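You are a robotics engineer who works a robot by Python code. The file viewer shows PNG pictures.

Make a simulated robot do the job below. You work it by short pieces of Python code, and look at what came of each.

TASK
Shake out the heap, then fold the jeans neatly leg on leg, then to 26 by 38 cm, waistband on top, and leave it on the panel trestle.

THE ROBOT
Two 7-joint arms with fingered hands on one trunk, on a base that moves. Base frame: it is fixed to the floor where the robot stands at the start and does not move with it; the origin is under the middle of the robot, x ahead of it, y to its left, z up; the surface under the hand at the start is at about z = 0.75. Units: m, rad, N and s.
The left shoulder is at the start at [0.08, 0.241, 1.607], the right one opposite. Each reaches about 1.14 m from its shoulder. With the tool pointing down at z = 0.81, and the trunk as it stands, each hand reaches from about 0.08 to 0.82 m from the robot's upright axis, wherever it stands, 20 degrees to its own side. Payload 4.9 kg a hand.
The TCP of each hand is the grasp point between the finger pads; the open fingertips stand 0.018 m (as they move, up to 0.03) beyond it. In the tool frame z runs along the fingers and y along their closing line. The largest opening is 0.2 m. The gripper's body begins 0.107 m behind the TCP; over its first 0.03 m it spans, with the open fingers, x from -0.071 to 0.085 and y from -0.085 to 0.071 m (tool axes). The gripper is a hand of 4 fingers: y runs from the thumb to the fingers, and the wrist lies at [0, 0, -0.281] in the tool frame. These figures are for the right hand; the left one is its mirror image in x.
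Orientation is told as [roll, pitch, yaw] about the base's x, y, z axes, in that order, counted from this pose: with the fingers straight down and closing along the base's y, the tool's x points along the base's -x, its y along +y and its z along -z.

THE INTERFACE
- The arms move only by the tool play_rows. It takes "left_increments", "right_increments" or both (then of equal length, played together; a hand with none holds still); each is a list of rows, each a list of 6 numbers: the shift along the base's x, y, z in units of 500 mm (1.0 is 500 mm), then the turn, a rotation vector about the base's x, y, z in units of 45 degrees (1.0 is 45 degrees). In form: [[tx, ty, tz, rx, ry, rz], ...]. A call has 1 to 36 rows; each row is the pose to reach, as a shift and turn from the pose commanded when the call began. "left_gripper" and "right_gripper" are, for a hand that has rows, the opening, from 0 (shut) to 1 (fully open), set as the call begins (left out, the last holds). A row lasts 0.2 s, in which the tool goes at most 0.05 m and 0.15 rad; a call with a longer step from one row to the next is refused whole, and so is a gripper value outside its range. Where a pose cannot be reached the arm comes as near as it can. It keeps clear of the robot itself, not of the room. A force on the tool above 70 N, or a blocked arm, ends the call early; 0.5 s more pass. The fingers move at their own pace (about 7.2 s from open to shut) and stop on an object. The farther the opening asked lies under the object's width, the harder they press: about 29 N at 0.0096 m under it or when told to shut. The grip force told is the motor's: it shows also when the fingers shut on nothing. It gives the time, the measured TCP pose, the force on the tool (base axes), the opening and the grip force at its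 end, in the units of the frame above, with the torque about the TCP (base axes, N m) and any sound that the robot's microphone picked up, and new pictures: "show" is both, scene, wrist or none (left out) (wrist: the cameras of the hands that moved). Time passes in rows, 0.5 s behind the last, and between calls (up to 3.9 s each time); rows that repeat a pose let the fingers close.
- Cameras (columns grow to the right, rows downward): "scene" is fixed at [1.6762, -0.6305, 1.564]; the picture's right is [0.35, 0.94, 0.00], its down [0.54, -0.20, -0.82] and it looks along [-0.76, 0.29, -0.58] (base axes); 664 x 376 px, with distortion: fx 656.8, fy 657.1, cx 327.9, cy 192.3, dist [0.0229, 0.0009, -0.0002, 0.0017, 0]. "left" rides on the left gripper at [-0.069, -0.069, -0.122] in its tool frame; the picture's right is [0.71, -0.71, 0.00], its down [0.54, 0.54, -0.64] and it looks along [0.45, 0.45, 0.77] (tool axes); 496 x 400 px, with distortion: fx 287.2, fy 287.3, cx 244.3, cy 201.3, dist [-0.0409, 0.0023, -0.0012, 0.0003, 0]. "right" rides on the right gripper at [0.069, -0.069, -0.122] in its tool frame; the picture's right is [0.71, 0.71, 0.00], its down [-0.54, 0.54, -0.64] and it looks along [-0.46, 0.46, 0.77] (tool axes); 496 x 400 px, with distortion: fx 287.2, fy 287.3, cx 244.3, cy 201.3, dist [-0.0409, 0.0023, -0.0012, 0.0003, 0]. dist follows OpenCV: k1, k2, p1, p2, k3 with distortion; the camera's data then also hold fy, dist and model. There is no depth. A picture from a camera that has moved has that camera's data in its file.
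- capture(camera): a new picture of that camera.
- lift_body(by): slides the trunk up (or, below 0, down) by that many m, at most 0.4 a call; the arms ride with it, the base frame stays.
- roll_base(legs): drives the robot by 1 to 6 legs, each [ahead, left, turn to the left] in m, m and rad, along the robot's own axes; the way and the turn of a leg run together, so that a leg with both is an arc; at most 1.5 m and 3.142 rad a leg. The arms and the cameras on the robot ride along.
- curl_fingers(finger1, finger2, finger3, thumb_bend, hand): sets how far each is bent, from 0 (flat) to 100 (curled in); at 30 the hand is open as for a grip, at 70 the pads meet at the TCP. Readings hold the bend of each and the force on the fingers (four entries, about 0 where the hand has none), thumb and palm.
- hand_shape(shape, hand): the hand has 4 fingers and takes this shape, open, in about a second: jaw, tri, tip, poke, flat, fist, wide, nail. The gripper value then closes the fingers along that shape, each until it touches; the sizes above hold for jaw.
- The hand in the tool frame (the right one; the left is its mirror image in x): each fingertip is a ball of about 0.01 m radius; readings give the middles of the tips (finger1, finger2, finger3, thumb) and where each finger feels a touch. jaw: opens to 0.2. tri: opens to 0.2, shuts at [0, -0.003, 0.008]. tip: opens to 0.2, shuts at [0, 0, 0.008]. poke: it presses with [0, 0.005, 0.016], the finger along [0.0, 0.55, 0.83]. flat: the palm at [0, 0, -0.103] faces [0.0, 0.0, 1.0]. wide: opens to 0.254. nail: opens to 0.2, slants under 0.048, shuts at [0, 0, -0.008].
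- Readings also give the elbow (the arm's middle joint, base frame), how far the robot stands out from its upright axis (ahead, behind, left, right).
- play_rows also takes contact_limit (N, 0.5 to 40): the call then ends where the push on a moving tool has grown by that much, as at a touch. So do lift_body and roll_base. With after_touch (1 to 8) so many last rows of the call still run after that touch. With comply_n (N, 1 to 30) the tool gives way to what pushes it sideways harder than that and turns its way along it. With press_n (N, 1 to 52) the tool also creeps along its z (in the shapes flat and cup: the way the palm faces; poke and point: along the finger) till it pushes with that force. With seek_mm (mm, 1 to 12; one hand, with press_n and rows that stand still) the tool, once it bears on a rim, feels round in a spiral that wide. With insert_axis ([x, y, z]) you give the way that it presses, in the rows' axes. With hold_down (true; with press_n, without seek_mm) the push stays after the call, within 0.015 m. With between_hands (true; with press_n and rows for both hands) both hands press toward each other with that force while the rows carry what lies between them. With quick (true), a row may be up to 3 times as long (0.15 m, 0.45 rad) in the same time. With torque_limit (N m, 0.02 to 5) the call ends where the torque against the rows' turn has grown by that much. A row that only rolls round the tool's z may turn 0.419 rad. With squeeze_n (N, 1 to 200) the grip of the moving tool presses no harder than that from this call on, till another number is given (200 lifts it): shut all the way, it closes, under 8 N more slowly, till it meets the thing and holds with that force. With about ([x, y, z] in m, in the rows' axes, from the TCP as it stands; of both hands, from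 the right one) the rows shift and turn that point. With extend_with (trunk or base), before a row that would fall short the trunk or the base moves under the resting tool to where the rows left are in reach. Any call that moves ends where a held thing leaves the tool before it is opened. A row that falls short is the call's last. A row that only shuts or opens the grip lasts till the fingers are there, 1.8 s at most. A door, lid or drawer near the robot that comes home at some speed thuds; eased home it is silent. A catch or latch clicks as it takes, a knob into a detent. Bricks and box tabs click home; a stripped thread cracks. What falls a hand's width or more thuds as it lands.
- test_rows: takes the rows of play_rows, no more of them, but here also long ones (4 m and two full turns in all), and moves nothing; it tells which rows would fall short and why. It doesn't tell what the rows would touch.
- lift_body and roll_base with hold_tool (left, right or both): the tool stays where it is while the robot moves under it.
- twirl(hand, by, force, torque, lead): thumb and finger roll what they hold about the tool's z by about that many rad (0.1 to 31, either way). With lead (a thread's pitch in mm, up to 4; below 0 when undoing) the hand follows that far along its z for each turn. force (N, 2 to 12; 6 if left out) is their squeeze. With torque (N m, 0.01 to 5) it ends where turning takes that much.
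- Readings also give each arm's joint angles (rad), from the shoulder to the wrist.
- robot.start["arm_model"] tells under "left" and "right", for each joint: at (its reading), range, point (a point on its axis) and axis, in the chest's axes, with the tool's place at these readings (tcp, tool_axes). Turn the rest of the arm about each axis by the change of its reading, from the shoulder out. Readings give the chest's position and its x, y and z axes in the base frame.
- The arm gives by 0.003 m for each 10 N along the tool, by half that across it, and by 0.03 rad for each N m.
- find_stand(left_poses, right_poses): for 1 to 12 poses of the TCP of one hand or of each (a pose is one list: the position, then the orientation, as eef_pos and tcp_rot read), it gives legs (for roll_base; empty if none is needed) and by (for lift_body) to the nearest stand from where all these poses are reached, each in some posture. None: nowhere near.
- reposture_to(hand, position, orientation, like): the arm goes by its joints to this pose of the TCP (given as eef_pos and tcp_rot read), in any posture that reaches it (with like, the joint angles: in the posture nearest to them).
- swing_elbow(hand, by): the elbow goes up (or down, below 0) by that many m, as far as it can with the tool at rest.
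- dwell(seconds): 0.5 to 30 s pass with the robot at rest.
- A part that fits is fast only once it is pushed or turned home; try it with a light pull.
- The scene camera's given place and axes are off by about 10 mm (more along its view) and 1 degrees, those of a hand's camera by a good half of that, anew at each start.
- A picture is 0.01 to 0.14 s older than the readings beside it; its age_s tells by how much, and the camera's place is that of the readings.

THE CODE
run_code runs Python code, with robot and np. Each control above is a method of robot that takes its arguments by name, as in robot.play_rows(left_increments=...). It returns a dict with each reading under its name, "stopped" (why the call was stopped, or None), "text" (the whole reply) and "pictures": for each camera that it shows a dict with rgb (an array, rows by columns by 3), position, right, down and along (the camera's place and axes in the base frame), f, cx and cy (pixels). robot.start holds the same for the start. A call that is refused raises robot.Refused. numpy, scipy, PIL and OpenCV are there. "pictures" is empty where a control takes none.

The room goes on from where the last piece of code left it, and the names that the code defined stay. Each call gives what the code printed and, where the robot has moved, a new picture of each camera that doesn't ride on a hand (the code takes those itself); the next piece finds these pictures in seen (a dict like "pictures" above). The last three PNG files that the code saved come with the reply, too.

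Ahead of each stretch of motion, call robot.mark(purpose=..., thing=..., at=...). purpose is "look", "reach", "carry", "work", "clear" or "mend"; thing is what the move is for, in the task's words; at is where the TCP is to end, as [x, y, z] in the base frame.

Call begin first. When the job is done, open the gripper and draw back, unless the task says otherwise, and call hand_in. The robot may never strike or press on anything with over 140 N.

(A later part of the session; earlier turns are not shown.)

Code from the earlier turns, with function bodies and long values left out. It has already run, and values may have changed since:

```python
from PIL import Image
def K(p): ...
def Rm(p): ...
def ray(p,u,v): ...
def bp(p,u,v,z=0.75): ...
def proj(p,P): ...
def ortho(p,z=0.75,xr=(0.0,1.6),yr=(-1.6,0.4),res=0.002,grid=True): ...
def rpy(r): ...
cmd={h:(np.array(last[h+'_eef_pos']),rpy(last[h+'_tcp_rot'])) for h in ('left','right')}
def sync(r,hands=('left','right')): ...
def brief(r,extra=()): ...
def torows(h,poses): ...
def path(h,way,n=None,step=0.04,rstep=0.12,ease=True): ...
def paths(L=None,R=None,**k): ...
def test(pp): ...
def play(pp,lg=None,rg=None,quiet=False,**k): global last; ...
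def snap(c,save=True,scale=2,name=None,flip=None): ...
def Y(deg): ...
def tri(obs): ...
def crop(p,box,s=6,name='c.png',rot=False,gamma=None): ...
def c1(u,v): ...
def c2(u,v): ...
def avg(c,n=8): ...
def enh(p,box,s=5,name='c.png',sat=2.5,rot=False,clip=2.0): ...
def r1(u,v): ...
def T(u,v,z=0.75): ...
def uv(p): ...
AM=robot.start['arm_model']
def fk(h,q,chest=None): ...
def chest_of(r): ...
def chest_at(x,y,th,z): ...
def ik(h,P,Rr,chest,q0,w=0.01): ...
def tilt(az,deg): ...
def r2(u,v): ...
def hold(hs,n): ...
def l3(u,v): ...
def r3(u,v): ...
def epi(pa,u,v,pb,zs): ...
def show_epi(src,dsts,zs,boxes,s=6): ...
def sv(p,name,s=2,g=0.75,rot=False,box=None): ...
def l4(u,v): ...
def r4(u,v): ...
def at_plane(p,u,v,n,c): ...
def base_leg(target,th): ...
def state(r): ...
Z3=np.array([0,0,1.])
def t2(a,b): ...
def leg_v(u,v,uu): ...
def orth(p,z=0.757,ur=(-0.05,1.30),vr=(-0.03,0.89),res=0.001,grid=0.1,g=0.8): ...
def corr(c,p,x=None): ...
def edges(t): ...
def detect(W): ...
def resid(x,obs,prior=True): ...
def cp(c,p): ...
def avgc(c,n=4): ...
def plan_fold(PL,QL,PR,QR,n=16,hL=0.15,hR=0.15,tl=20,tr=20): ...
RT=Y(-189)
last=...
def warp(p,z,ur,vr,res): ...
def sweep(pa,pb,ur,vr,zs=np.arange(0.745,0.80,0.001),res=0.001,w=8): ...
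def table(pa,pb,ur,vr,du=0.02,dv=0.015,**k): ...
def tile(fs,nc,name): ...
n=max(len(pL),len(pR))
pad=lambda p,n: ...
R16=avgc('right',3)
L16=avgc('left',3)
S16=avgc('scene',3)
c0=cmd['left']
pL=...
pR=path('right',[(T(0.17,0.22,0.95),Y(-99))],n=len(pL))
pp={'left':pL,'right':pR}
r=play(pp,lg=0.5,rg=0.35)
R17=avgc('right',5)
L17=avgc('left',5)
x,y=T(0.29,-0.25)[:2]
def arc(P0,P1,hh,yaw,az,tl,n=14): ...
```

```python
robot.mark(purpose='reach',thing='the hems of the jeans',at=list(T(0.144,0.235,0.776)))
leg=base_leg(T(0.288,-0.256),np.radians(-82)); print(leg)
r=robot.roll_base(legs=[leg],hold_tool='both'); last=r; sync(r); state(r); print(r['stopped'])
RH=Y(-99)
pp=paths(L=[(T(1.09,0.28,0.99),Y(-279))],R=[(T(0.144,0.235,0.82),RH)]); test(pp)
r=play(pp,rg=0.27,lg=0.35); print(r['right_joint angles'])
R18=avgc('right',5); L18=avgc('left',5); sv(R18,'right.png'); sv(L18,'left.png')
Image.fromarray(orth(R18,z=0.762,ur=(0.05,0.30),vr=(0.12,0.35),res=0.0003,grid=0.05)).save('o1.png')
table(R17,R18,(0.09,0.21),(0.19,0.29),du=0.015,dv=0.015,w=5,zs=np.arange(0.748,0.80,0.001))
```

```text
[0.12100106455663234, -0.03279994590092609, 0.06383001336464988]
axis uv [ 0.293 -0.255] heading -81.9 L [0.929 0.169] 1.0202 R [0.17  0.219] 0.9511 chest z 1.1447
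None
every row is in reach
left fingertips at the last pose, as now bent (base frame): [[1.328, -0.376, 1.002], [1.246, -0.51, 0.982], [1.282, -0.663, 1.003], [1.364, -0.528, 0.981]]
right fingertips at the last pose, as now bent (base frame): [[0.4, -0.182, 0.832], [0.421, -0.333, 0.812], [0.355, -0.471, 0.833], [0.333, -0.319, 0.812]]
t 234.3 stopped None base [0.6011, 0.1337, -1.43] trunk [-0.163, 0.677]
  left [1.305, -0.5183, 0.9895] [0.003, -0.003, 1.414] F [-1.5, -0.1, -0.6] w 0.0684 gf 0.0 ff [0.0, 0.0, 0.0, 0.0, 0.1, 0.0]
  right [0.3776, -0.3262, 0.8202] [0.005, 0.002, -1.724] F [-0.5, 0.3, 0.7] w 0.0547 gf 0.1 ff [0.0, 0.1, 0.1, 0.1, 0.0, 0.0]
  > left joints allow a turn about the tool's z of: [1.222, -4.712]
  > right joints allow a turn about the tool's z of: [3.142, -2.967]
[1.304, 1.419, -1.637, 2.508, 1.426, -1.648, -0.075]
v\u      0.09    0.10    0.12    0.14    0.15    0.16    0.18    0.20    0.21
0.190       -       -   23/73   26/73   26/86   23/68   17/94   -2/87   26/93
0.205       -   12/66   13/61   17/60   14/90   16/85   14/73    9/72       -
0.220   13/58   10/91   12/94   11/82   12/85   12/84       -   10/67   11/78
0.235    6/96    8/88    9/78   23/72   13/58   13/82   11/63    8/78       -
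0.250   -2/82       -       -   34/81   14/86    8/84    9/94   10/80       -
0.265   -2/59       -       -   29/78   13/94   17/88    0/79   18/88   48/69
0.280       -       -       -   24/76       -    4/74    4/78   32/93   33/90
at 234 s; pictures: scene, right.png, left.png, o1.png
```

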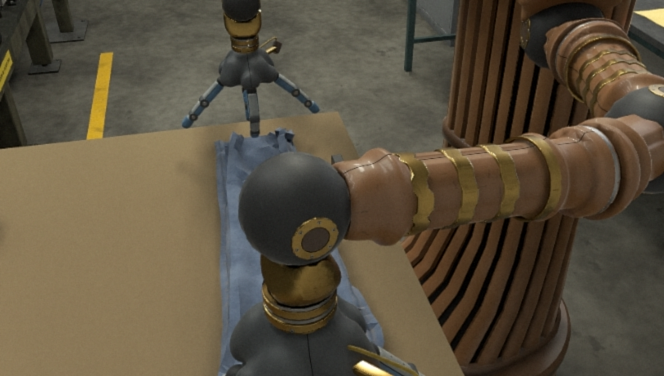

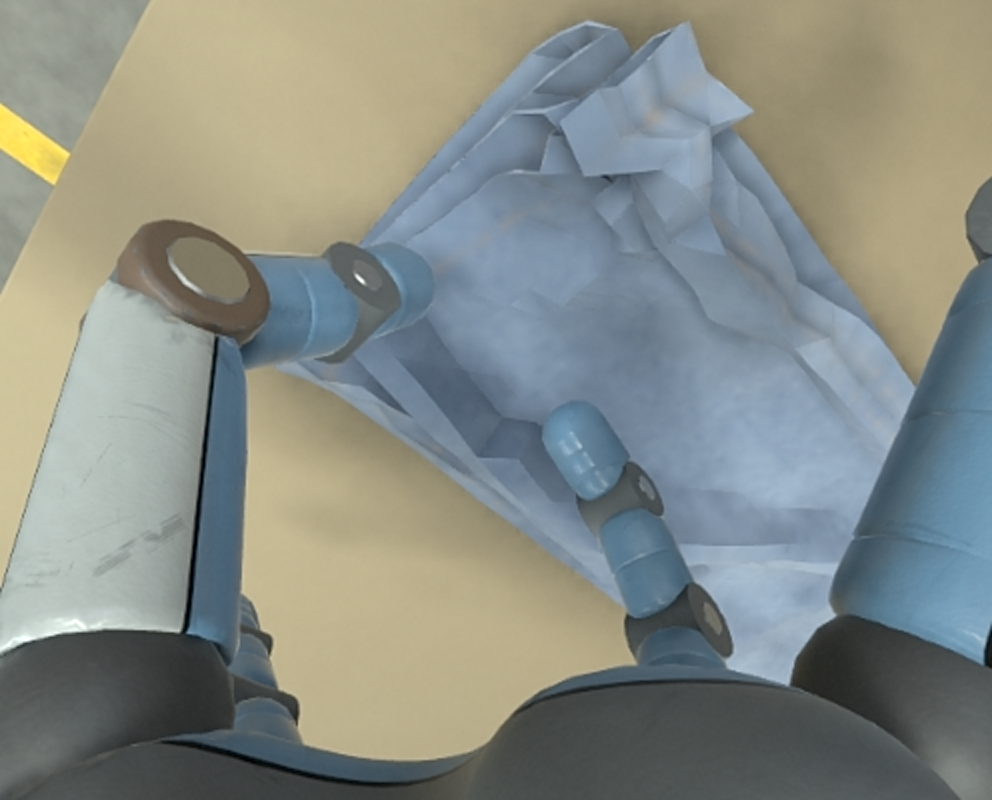

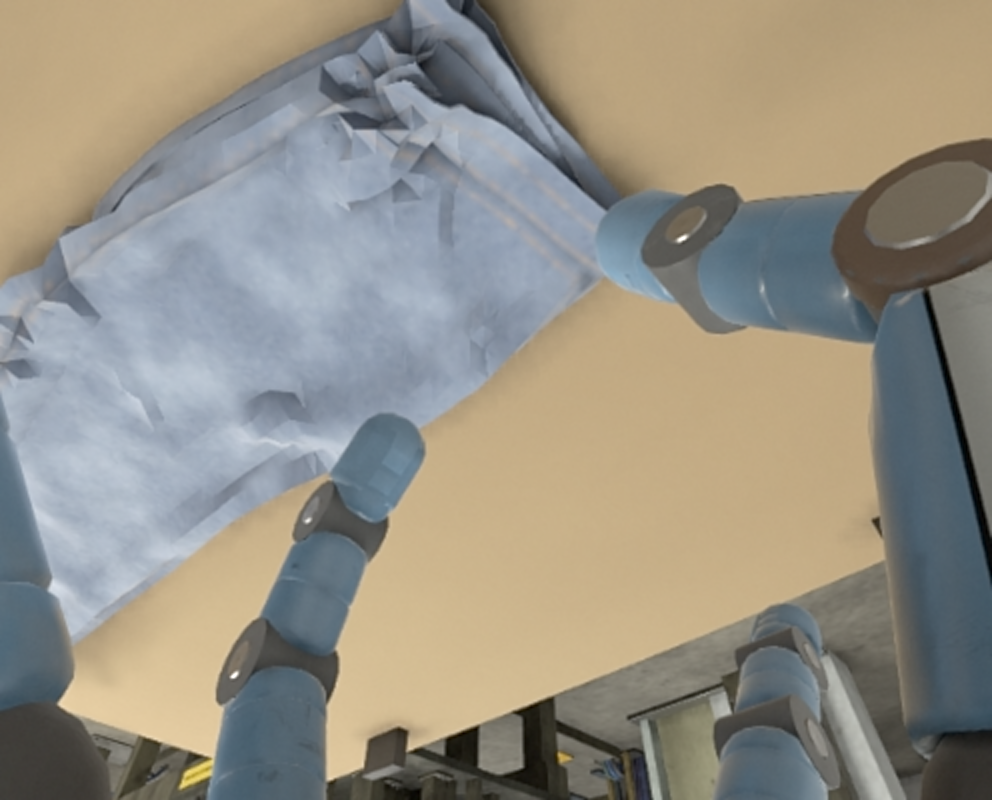

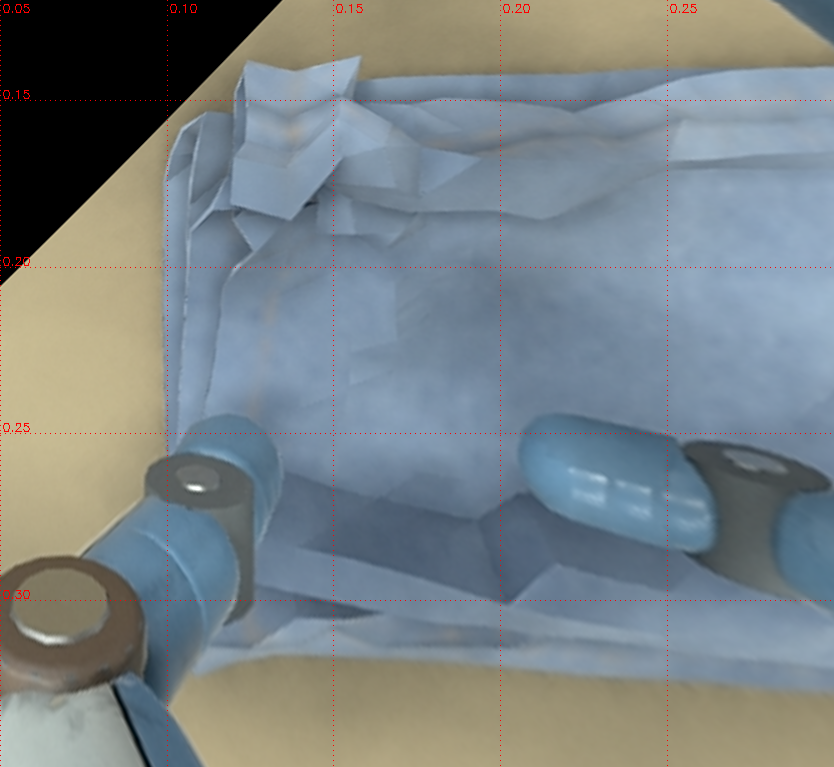

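```python
pp=paths(R=[(T(0.148,0.233,0.785),RH)],step=0.02); test(pp)
r=play(pp,quiet=True)
r=play(hold(['right'],9),press_n=9); sv(snap('right',False),'c1.png',s=2,box=(80,20,420,300))
r=play(hold(['right'],11),rg=0.0,press_n=8); print(r['right_fingertips'],r.get('right_touch')); sv(snap('right',False),'c2.png',s=2,box=(80,20,420,300)); tile(['c1.png','c2.png'],2,'t.png')
```

```text
every row is in reach
right fingertips at the last pose, as now bent (base frame): [[0.405, -0.182, 0.797], [0.417, -0.331, 0.777], [0.359, -0.469, 0.798], [0.345, -0.319, 0.777]]
t 237.6 stopped None base [0.6011, 0.1337, -1.43] trunk [-0.163, 0.677]
  left [1.3052, -0.5186, 0.9893] [0.002, 0.003, 1.412] F [-0.8, -0.2, -0.2] w 0.0684 gf 0.0 ff [0.1, 0.0, 0.0, 0.0, 0.0, 0.0]
  right [0.3822, -0.3249, 0.773] [0.005, 0.0, -1.726] F [-1.2, -0.7, 8.3] w 0.0536 gf 0.0 ff [0.0, 0.0, 0.1, 0.0, 0.1, 0.1]
  > right joints allow a turn about the tool's z of: [3.142, -2.967]
t 242.7 stopped None base [0.6011, 0.1337, -1.43] trunk [-0.163, 0.677]
  left [1.3053, -0.5186, 0.9894] [0.002, 0.003, 1.412] F [-0.9, 0.0, -0.1] w 0.0684 gf 0.2 ff [0.1, 0.1, 0.0, 0.0, 0.0, 0.0]
  right [0.3824, -0.325, 0.7711] [0.002, -0.002, -1.726] F [-0.7, 0.3, 10.0] w 0.0158 gf 28.5 ff [0.0, 0.0, 0.0, 0.1, 0.0, 0.0]
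  > right joints allow a turn about the tool's z of: [3.142, -2.967]
[[0.1148, -0.0001, 0.0062], [0.0002, 0.0238, 0.004], [-0.1168, -0.0001, 0.0062], [-0.0008, 0.0008, 0.0053]] None
at 243 s; pictures: scene, c1.png, c2.png, t.png
```

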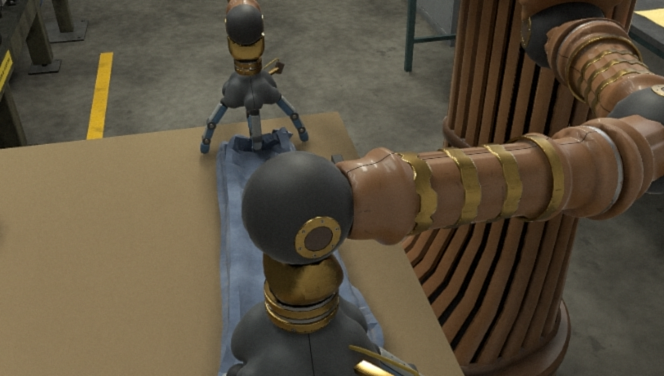

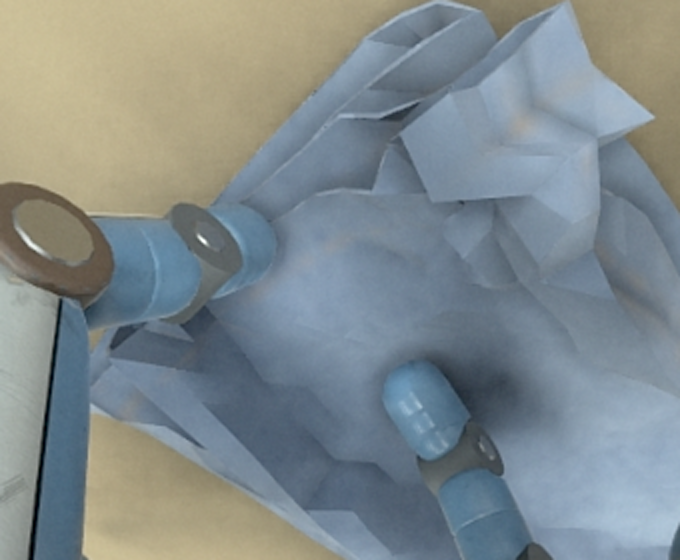

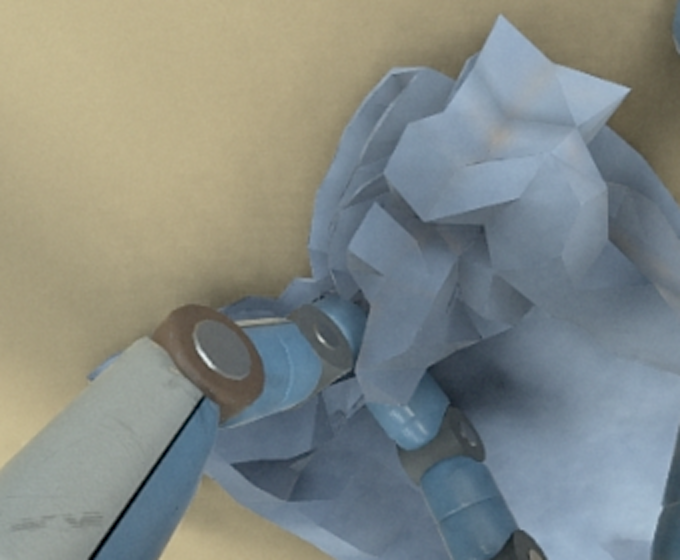

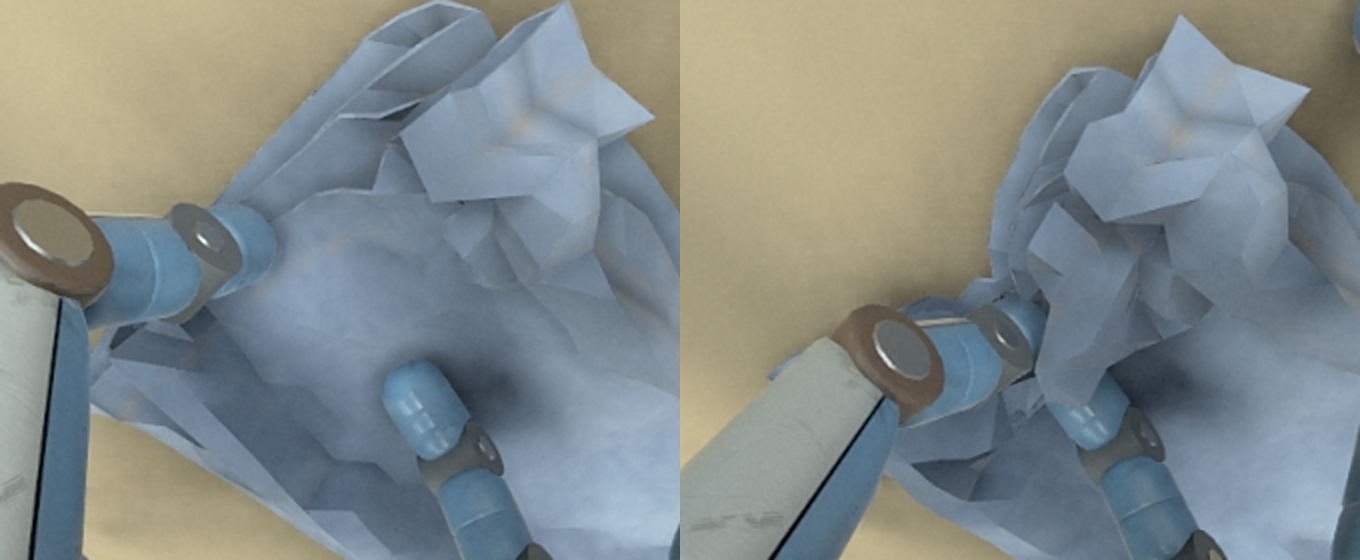

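```python
pp=paths(R=[(T(0.155,0.233,0.82),RH),(T(0.20,0.235,0.91),tilt(171,8)*RH)],step=0.02); test(pp)
robot.mark(purpose='work',thing='fold the hems of the jeans up to the thighs',at=list(T(0.63,0.24,0.81)))
r=play(pp); print(r['right_fingertips'])
sv(snap('right',False),'right.png'); sv(avgc('scene',2),'scene.png',s=5,box=(150,20,380,220))
```

```text
every row is in reach
right fingertips at the last pose, as now bent (base frame): [[0.45, -0.222, 0.901], [0.455, -0.339, 0.898], [0.413, -0.45, 0.901], [0.433, -0.335, 0.902]]
t 245.6 stopped None base [0.6011, 0.1337, -1.43] trunk [-0.163, 0.677]
  left [1.3054, -0.5187, 0.9892] [0.002, 0.003, 1.412] F [-0.1, -0.5, -2.1] w 0.0684 gf 0.0 ff [0.1, 0.1, 0.0, 0.0, 0.0, 0.1]
  right [0.432, -0.3356, 0.9064] [-0.141, 0.002, -1.728] F [1.1, 0.3, 0.2] w 0.0155 gf 28.9 ff [0.0, 0.0, 0.0, 0.0, 0.1, 0.0]
  > right joints allow a turn about the tool's z of: [2.793, -3.142]
[[0.1148, -0.0001, 0.0062], [0.0003, 0.023, 0.0039], [-0.1168, -0.0001, 0.0062], [-0.0008, 0.0008, 0.0053]]
at 248 s; pictures: scene, right.png, scene.png
```

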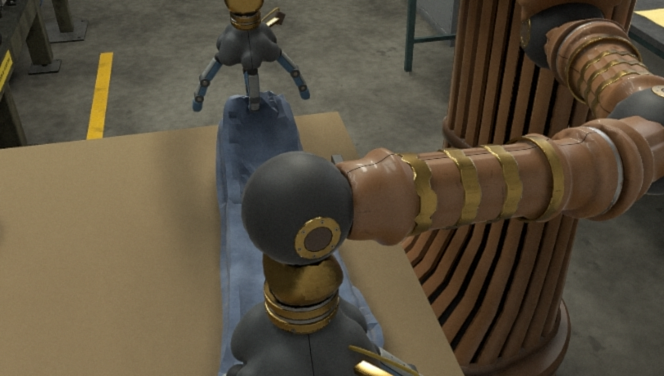

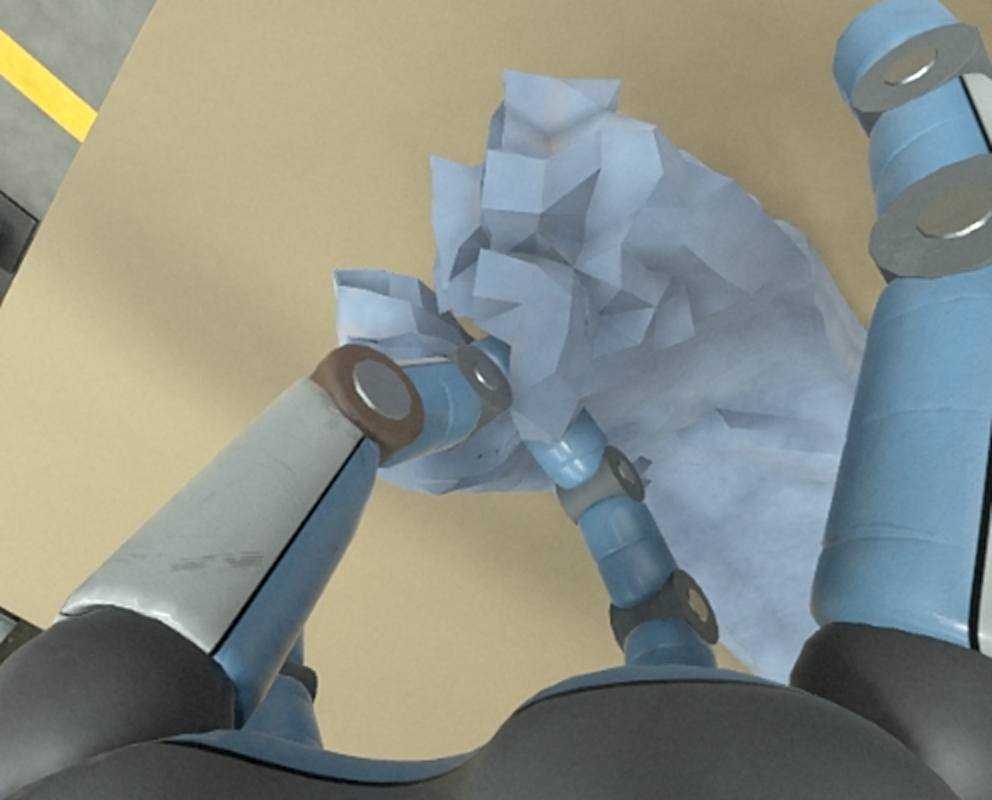

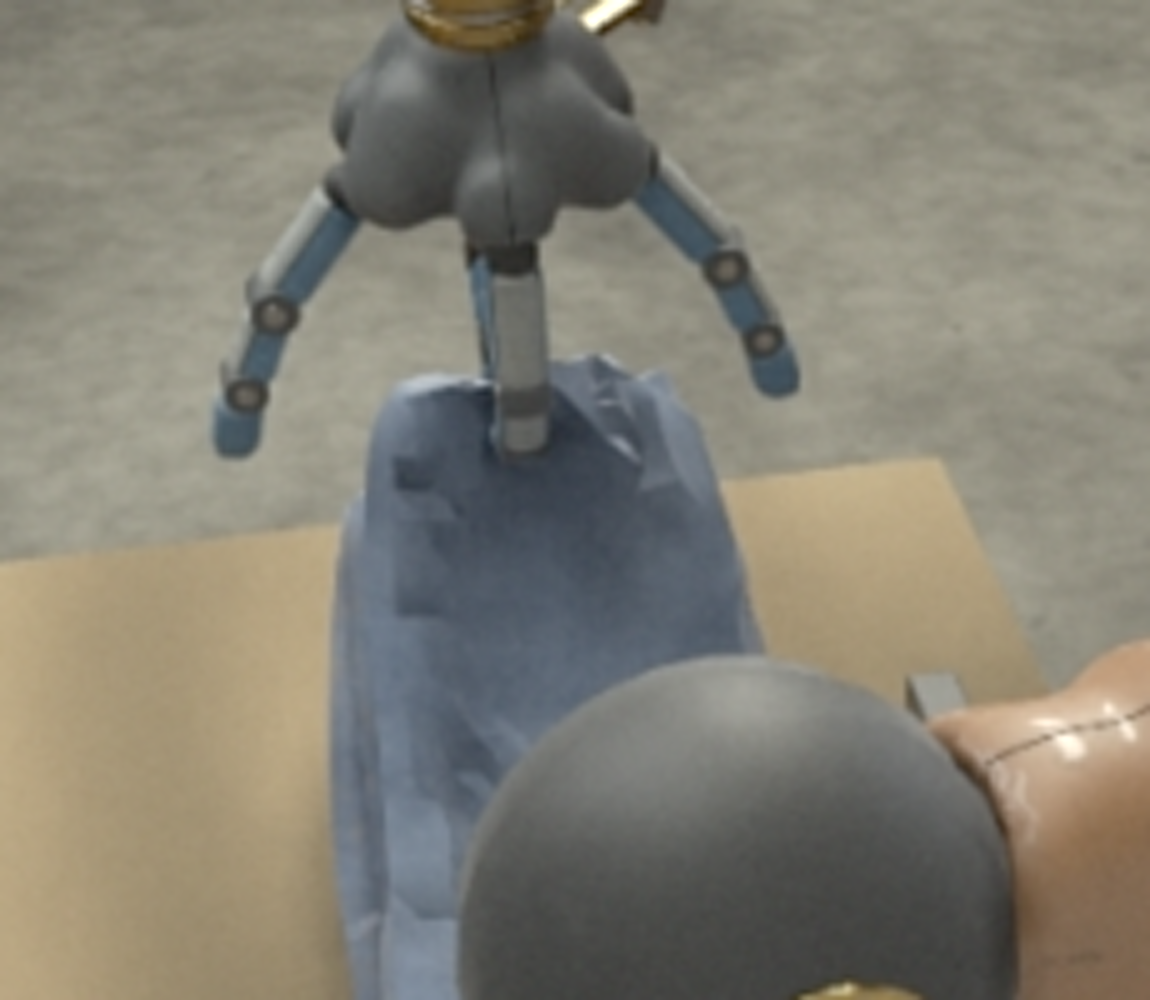

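```python
RHe=tilt(171,36)*RH
pp=paths(R=[(T(0.28,0.235,0.94),tilt(171,14)*RH),(T(0.39,0.235,0.95),tilt(171,22)*RH),(T(0.49,0.235,0.905),tilt(171,30)*RH),(T(0.55,0.235,0.845),RHe),(T(0.57,0.235,0.815),RHe)],step=0.028); test(pp)
r=play(pp); print(r['right_fingertips'],r['right_joint angles'])
R19=avgc('right',3); S19=avgc('scene',3); L19=avgc('left',3)
sv(R19,'right.png'); sv(L19,'left.png'); sv(S19,'scene.png',s=4,box=(130,100,430,376))
```

```text
every row is in reach
right fingertips at the last pose, as now bent (base frame): [[0.812, -0.279, 0.807], [0.815, -0.396, 0.794], [0.776, -0.507, 0.807], [0.796, -0.393, 0.807]]
t 252.4 stopped None base [0.6011, 0.1337, -1.43] trunk [-0.163, 0.677]
  left [1.3055, -0.5188, 0.9891] [0.002, 0.003, 1.412] F [-2.3, 0.1, -1.8] w 0.0684 gf 0.0 ff [0.1, 0.1, 0.1, 0.0, 0.0, 0.0]
  right [0.7981, -0.393, 0.8117] [-0.627, -0.002, -1.731] F [-1.2, 0.2, 0.7] w 0.0151 gf 29.4 ff [0.0, 0.0, 0.1, 0.0, 0.0, 0.0]
  > right joints allow a turn about the tool's z of: [2.967, -3.142]
[[0.1148, -0.0001, 0.0062], [0.0003, 0.023, 0.0039], [-0.1168, -0.0001, 0.0062], [-0.0008, 0.0008, 0.0053]] [-0.232, 1.7, -2.011, 1.292, 1.93, -1.806, 0.168]
at 253 s; pictures: scene, right.png, left.png, scene.png
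```

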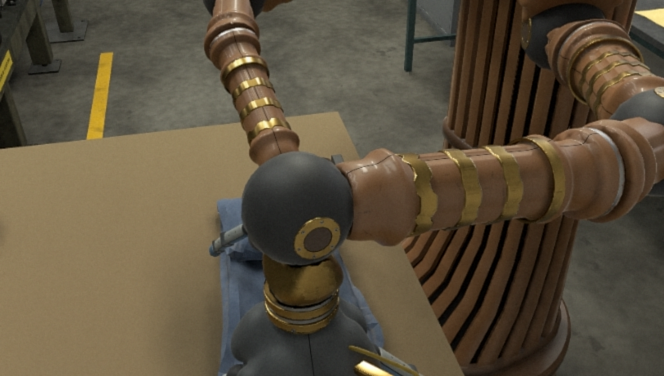

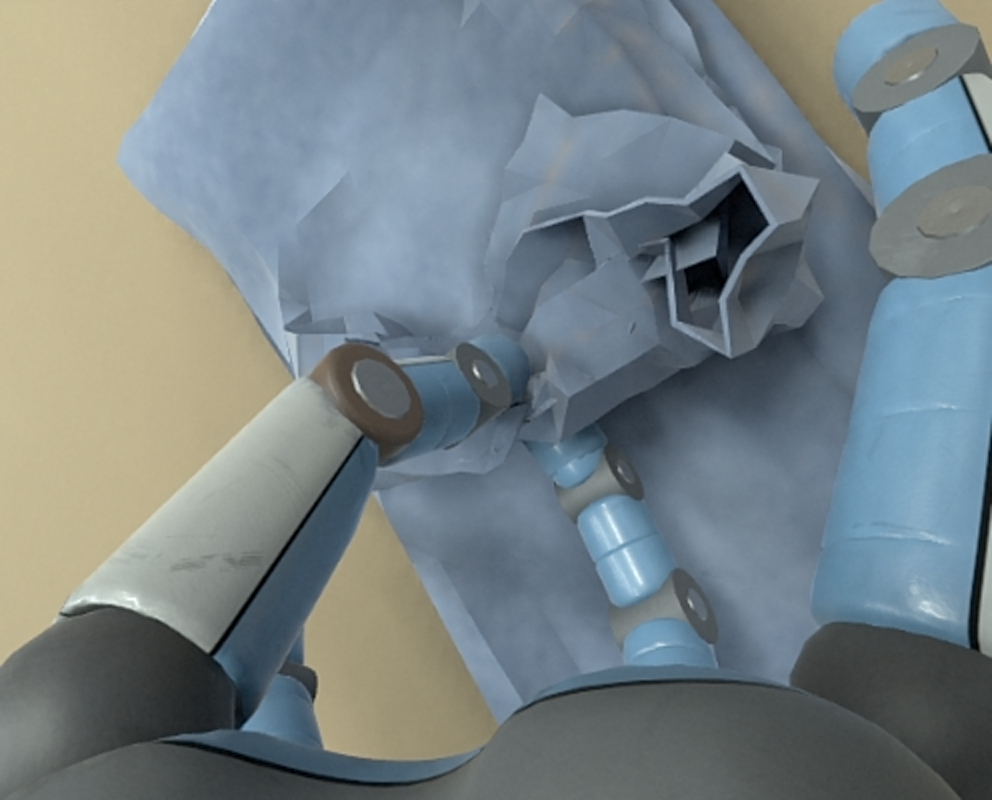

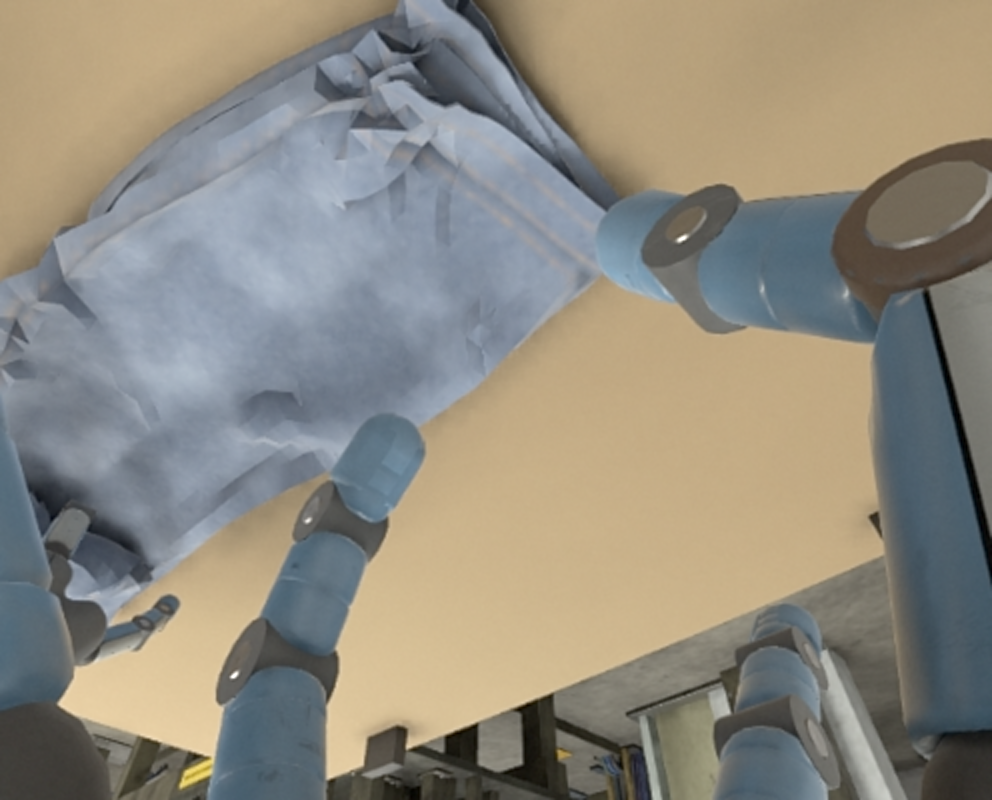

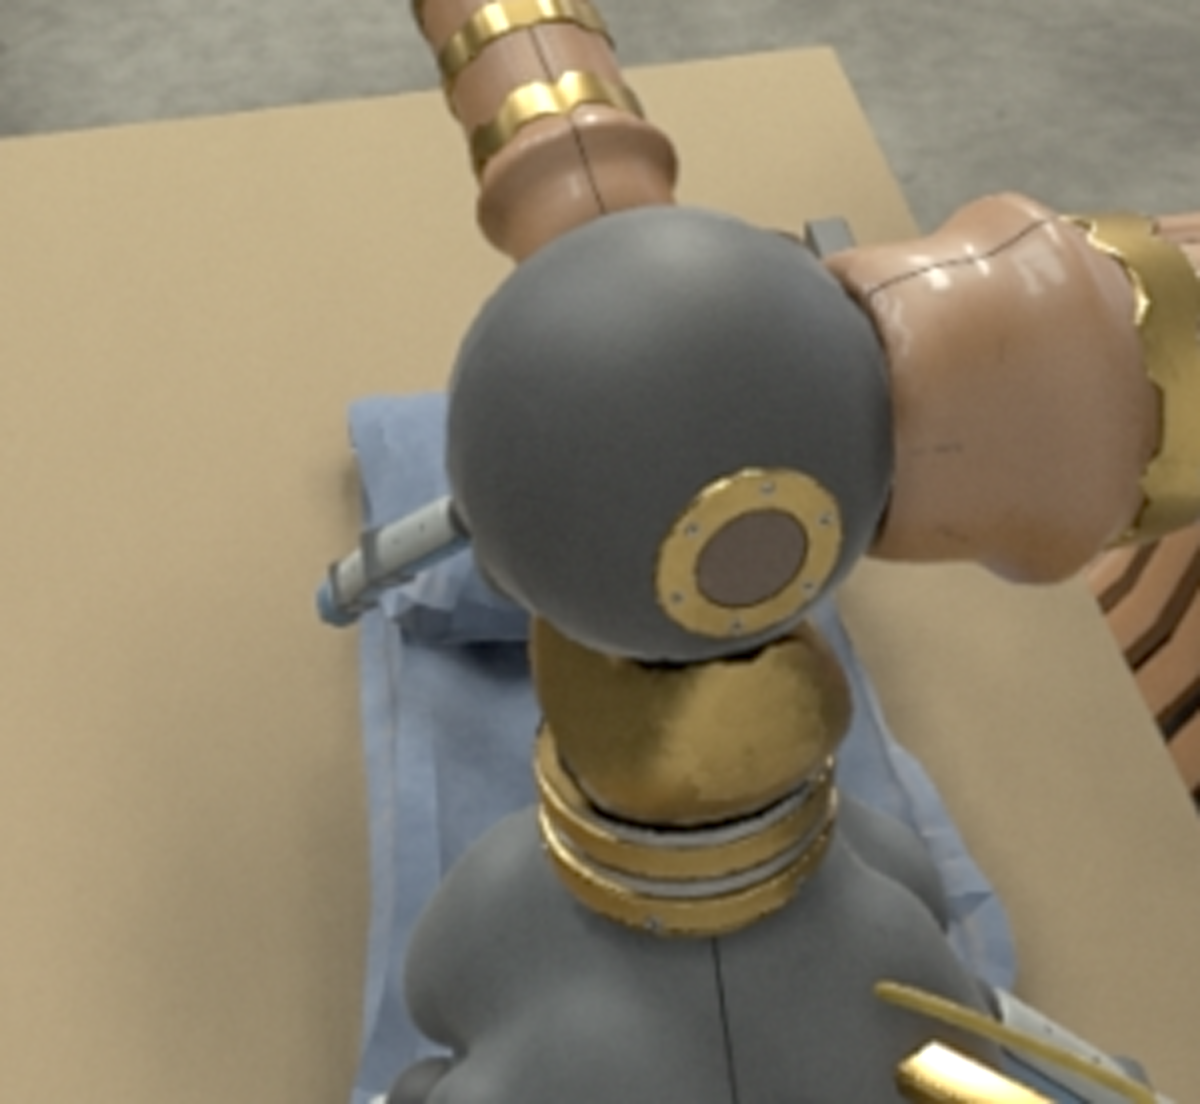

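```python
X,e=tri([(R19,118/2,160/2),(S19,130+352/4-0.4,100+404/4-0.4)]); print(uv(X),X[2],e)
for z in (0.765,0.775,0.785): print(z,[uv(bp(R19,a/2,b/2,z)).round(3) for a,b in [(118,160),(122,140),(210,5)]])
Image.fromarray(orth(R19,z=0.775,ur=(0.33,0.70),vr=(0.10,0.38),res=0.0004,grid=0.05)).save('o1.png')
```

```text
[0.38090304 0.33639214] 0.7810079306158869 [array([-0.2, -0.1]), array([0. , 0.1])]
0.765 [array([0.363, 0.352]), array([0.359, 0.342]), array([0.365, 0.261])]
0.775 [array([0.374, 0.342]), array([0.371, 0.333]), array([0.376, 0.256])]
0.785 [array([0.386, 0.332]), array([0.382, 0.324]), array([0.388, 0.251])]
at 253 s; pictures: o1.png
```

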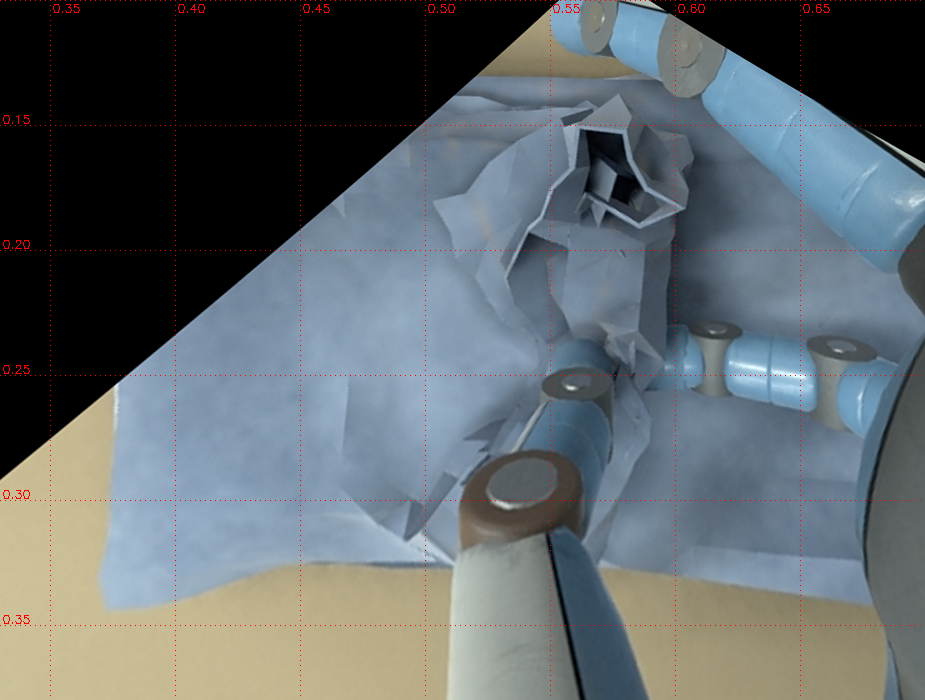

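```python
pR=path('right',[(T(0.572,0.235,0.808),RHe)],n=2); pR+=[pR[-1]]*3
c0=cmd['right']; cmd['right']=pR[-1]
pR+=path('right',[(T(0.595,0.235,0.801),tilt(171,12)*RH),(T(0.65,0.235,0.797),RH),(T(0.705,0.235,0.797),RH),(T(0.70,0.25,0.86),RH),(T(0.56,0.30,0.96),RH)],step=0.02); cmd['right']=c0
pp={'right':pR}; test(pp); print(len(pR))
robot.mark(purpose='clear',thing='the hems of the jeans, stroking them flat',at=list(T(0.56,0.30,0.96)))
r=play(pp,rg=0.25)
R20=avgc('right',4); S20=avgc('scene',3); L20=avgc('left',4)
sv(R20,'right.png'); sv(L20,'left.png'); Image.fromarray(orth(R20,z=0.775,ur=(0.33,0.80),vr=(0.10,0.40),res=0.0004,grid=0.05)).save('o1.png')
```

```text
every row is in reach
right fingertips at the last pose, as now bent (base frame): [[0.796, -0.342, 0.951], [0.8, -0.46, 0.953], [0.759, -0.57, 0.951], [0.779, -0.456, 0.952]]
28
t 258.6 stopped None base [0.6011, 0.1337, -1.43] trunk [-0.163, 0.677]
  left [1.3058, -0.5188, 0.9891] [0.002, 0.003, 1.412] F [-2.4, 0.7, -1.1] w 0.0684 gf 0.0 ff [0.0, 0.0, 0.1, 0.0, 0.1, 0.0]
  right [0.7781, -0.4559, 0.9566] [-0.005, 0.002, -1.726] F [-0.2, -0.2, 0.1] w 0.0508 gf 0.1 ff [0.1, 0.1, 0.0, 0.0, 0.0, 0.1]
  > right joints allow a turn about the tool's z of: [2.967, -3.142]
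at 259 s; pictures: scene, right.png, left.png, o1.png
```

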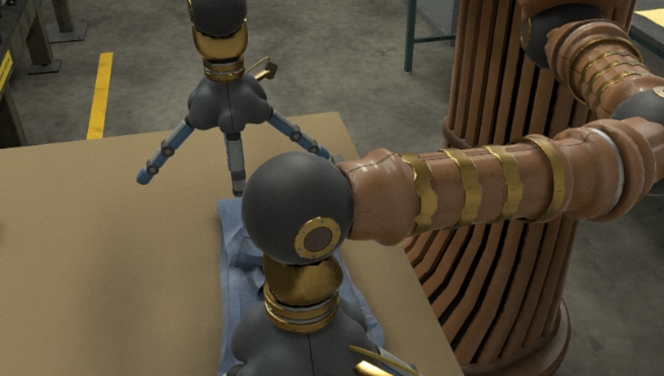

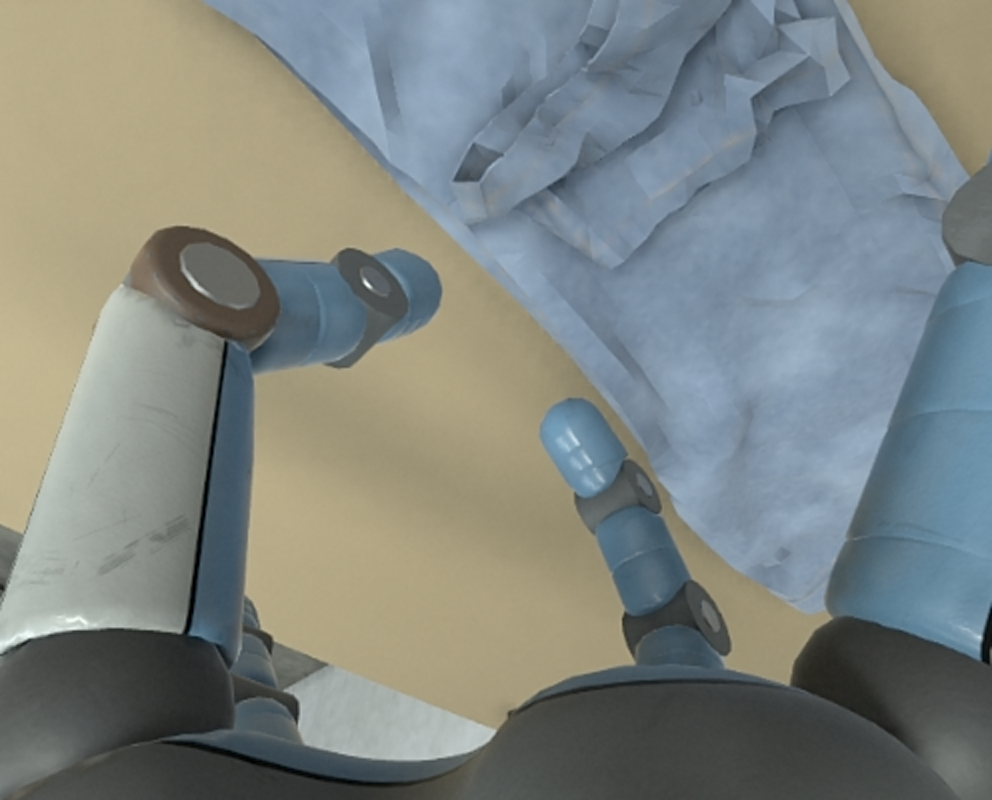

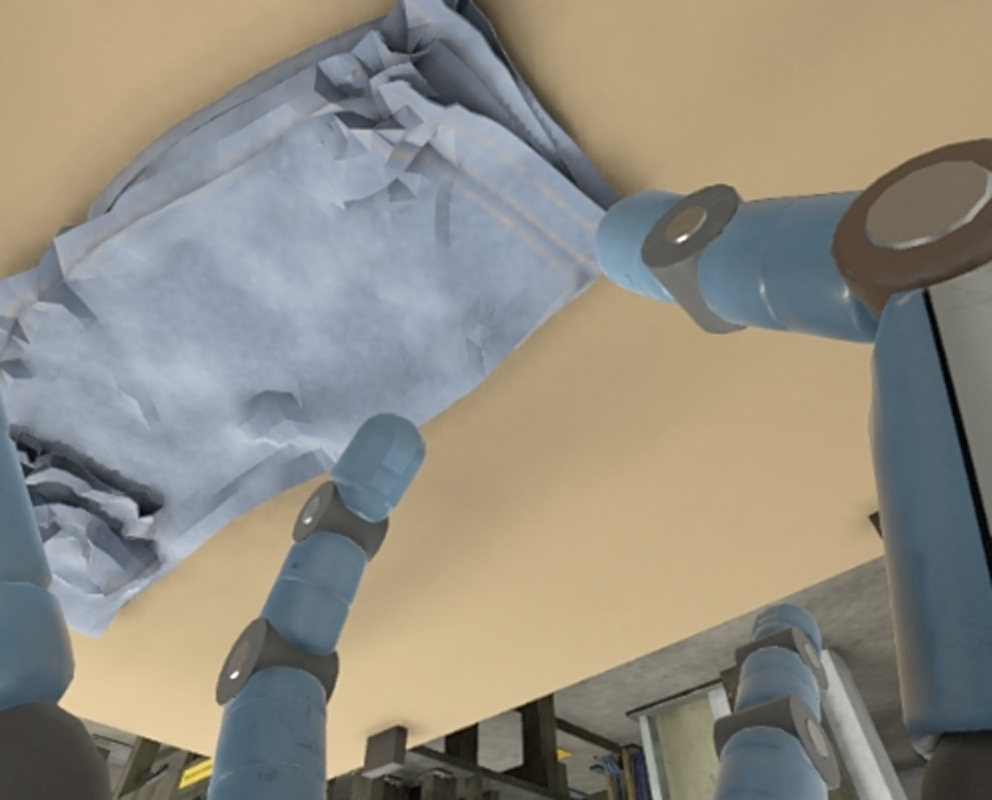

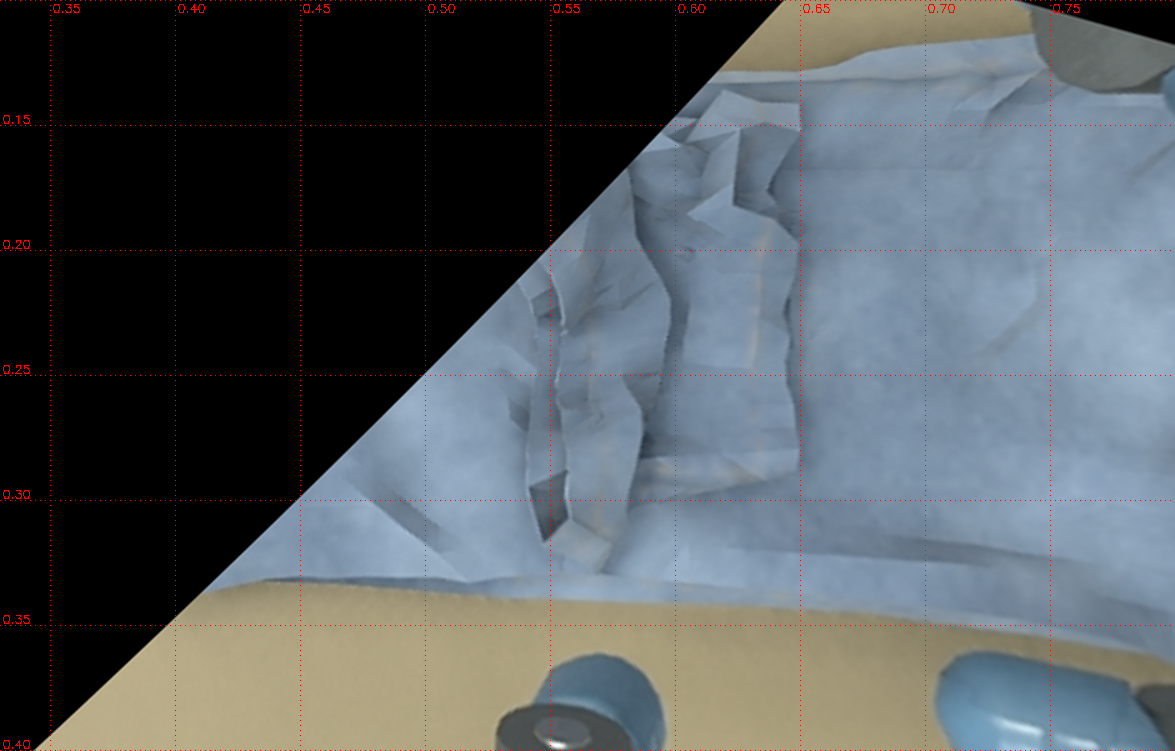

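```python
S20=avgc('scene',6)
enh(R20,(180,0,460,160),5,'c1.png',sat=3); enh(L20,(0,195,110,330),7,'c2.png',sat=3); enh(S20,(205,190,285,300),8,'c3.png',sat=3)
show_epi([(R20,227,90),(R20,233.5,112),(R20,235,72),(R20,292,35),(R20,306,133.5)],[L20,S20],np.arange(0.76,0.825,0.01),[(0,225,100,325),(210,220,290,320)],8)
```

```text
at 259 s; pictures: c2.png, c3.png, epi.png
```

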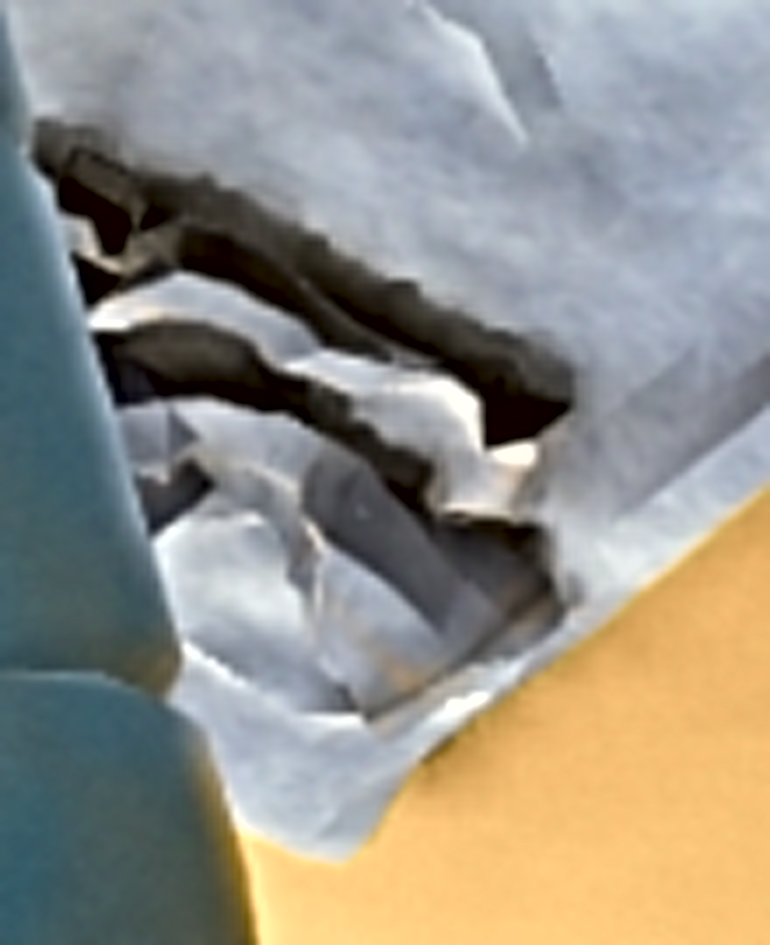

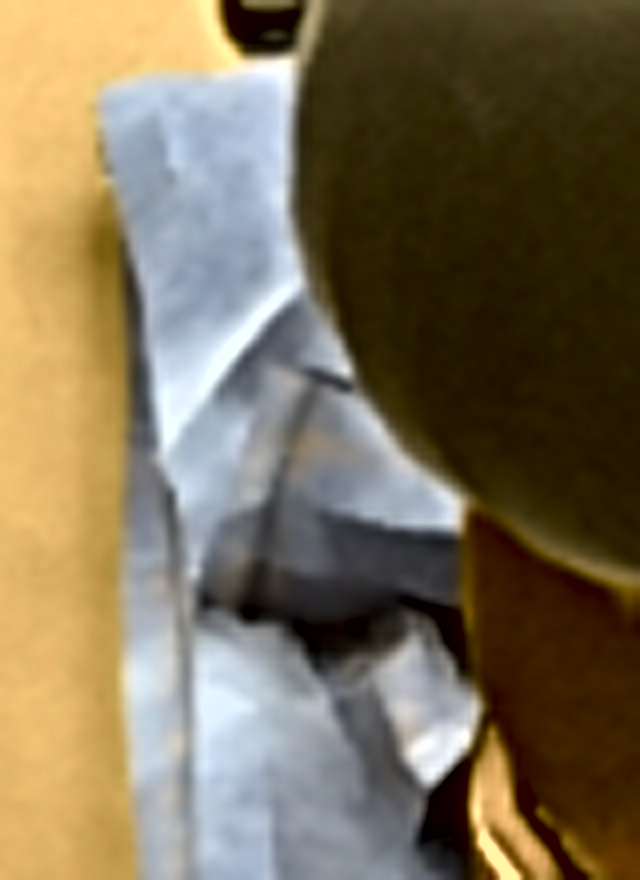

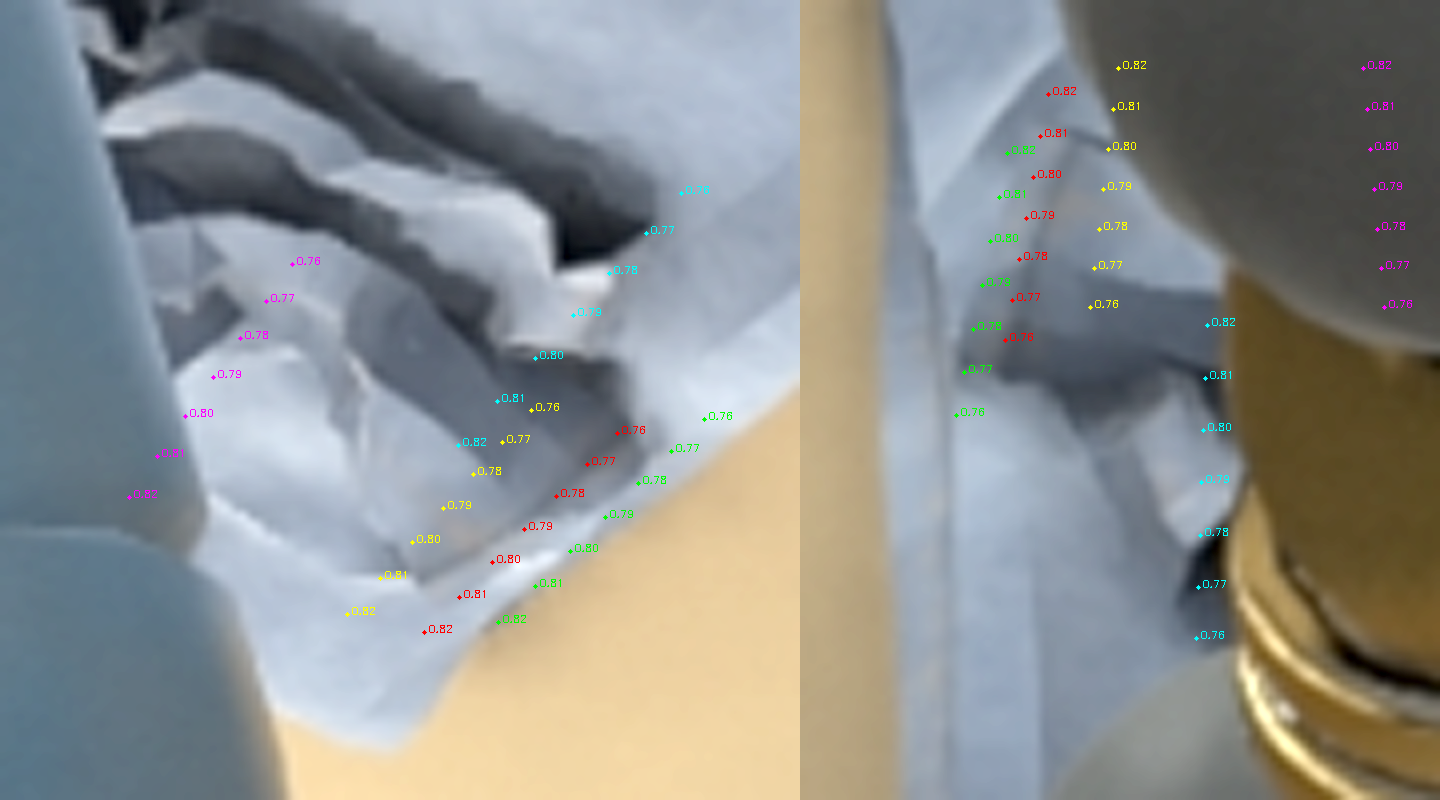

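```python
RHs=tilt(-9,15)*RH
pp=paths(R=[(T(0.54,0.245,0.86),RHs),(T(0.542,0.245,0.80),RHs)],step=0.025); test(pp)
robot.mark(purpose='mend',thing='the turned-back hem of the jeans',at=list(T(0.548,0.245,0.797)))
r=play(pp,quiet=True); sv(snap('right',False),'c1.png',s=2,box=(80,20,420,300))
pp=paths(R=[(T(0.55,0.245,0.796),RHs)],n=8,ease=False); pp['right']+=[pp['right'][-1]]*2
r=play(pp,rg=0.0); print(r['right_fingertips']); sv(snap('right',False),'c2.png',s=2,box=(80,20,420,300)); tile(['c1.png','c2.png'],2,'t.png')
```

```text
every row is in reach
right fingertips at the last pose, as now bent (base frame): [[0.788, -0.254, 0.809], [0.804, -0.404, 0.798], [0.742, -0.542, 0.809], [0.737, -0.394, 0.78]]
t 263.6 stopped None base [0.6011, 0.1337, -1.43] trunk [-0.163, 0.677]
  left [1.3055, -0.5188, 0.9892] [0.002, 0.003, 1.412] F [-1.0, 0.4, -1.3] w 0.0684 gf 0.0 ff [0.0, 0.0, 0.0, 0.0, 0.0, 0.0]
  right [0.7759, -0.4003, 0.7927] [0.26, 0.0, -1.731] F [-1.7, 0.7, 1.1] w 0.0 gf 28.9 ff [0.0, 0.0, 0.0, 0.0, 0.1, 0.1]
  > right joints allow a turn about the tool's z of: [2.618, -3.316]
[[0.1402, 0.0002, -0.0078], [0.0, 0.005, 0.0085], [-0.1393, -0.0004, -0.0079], [0.0002, -0.007, 0.0081]]
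at 264 s; pictures: scene, c1.png, c2.png, t.png
```

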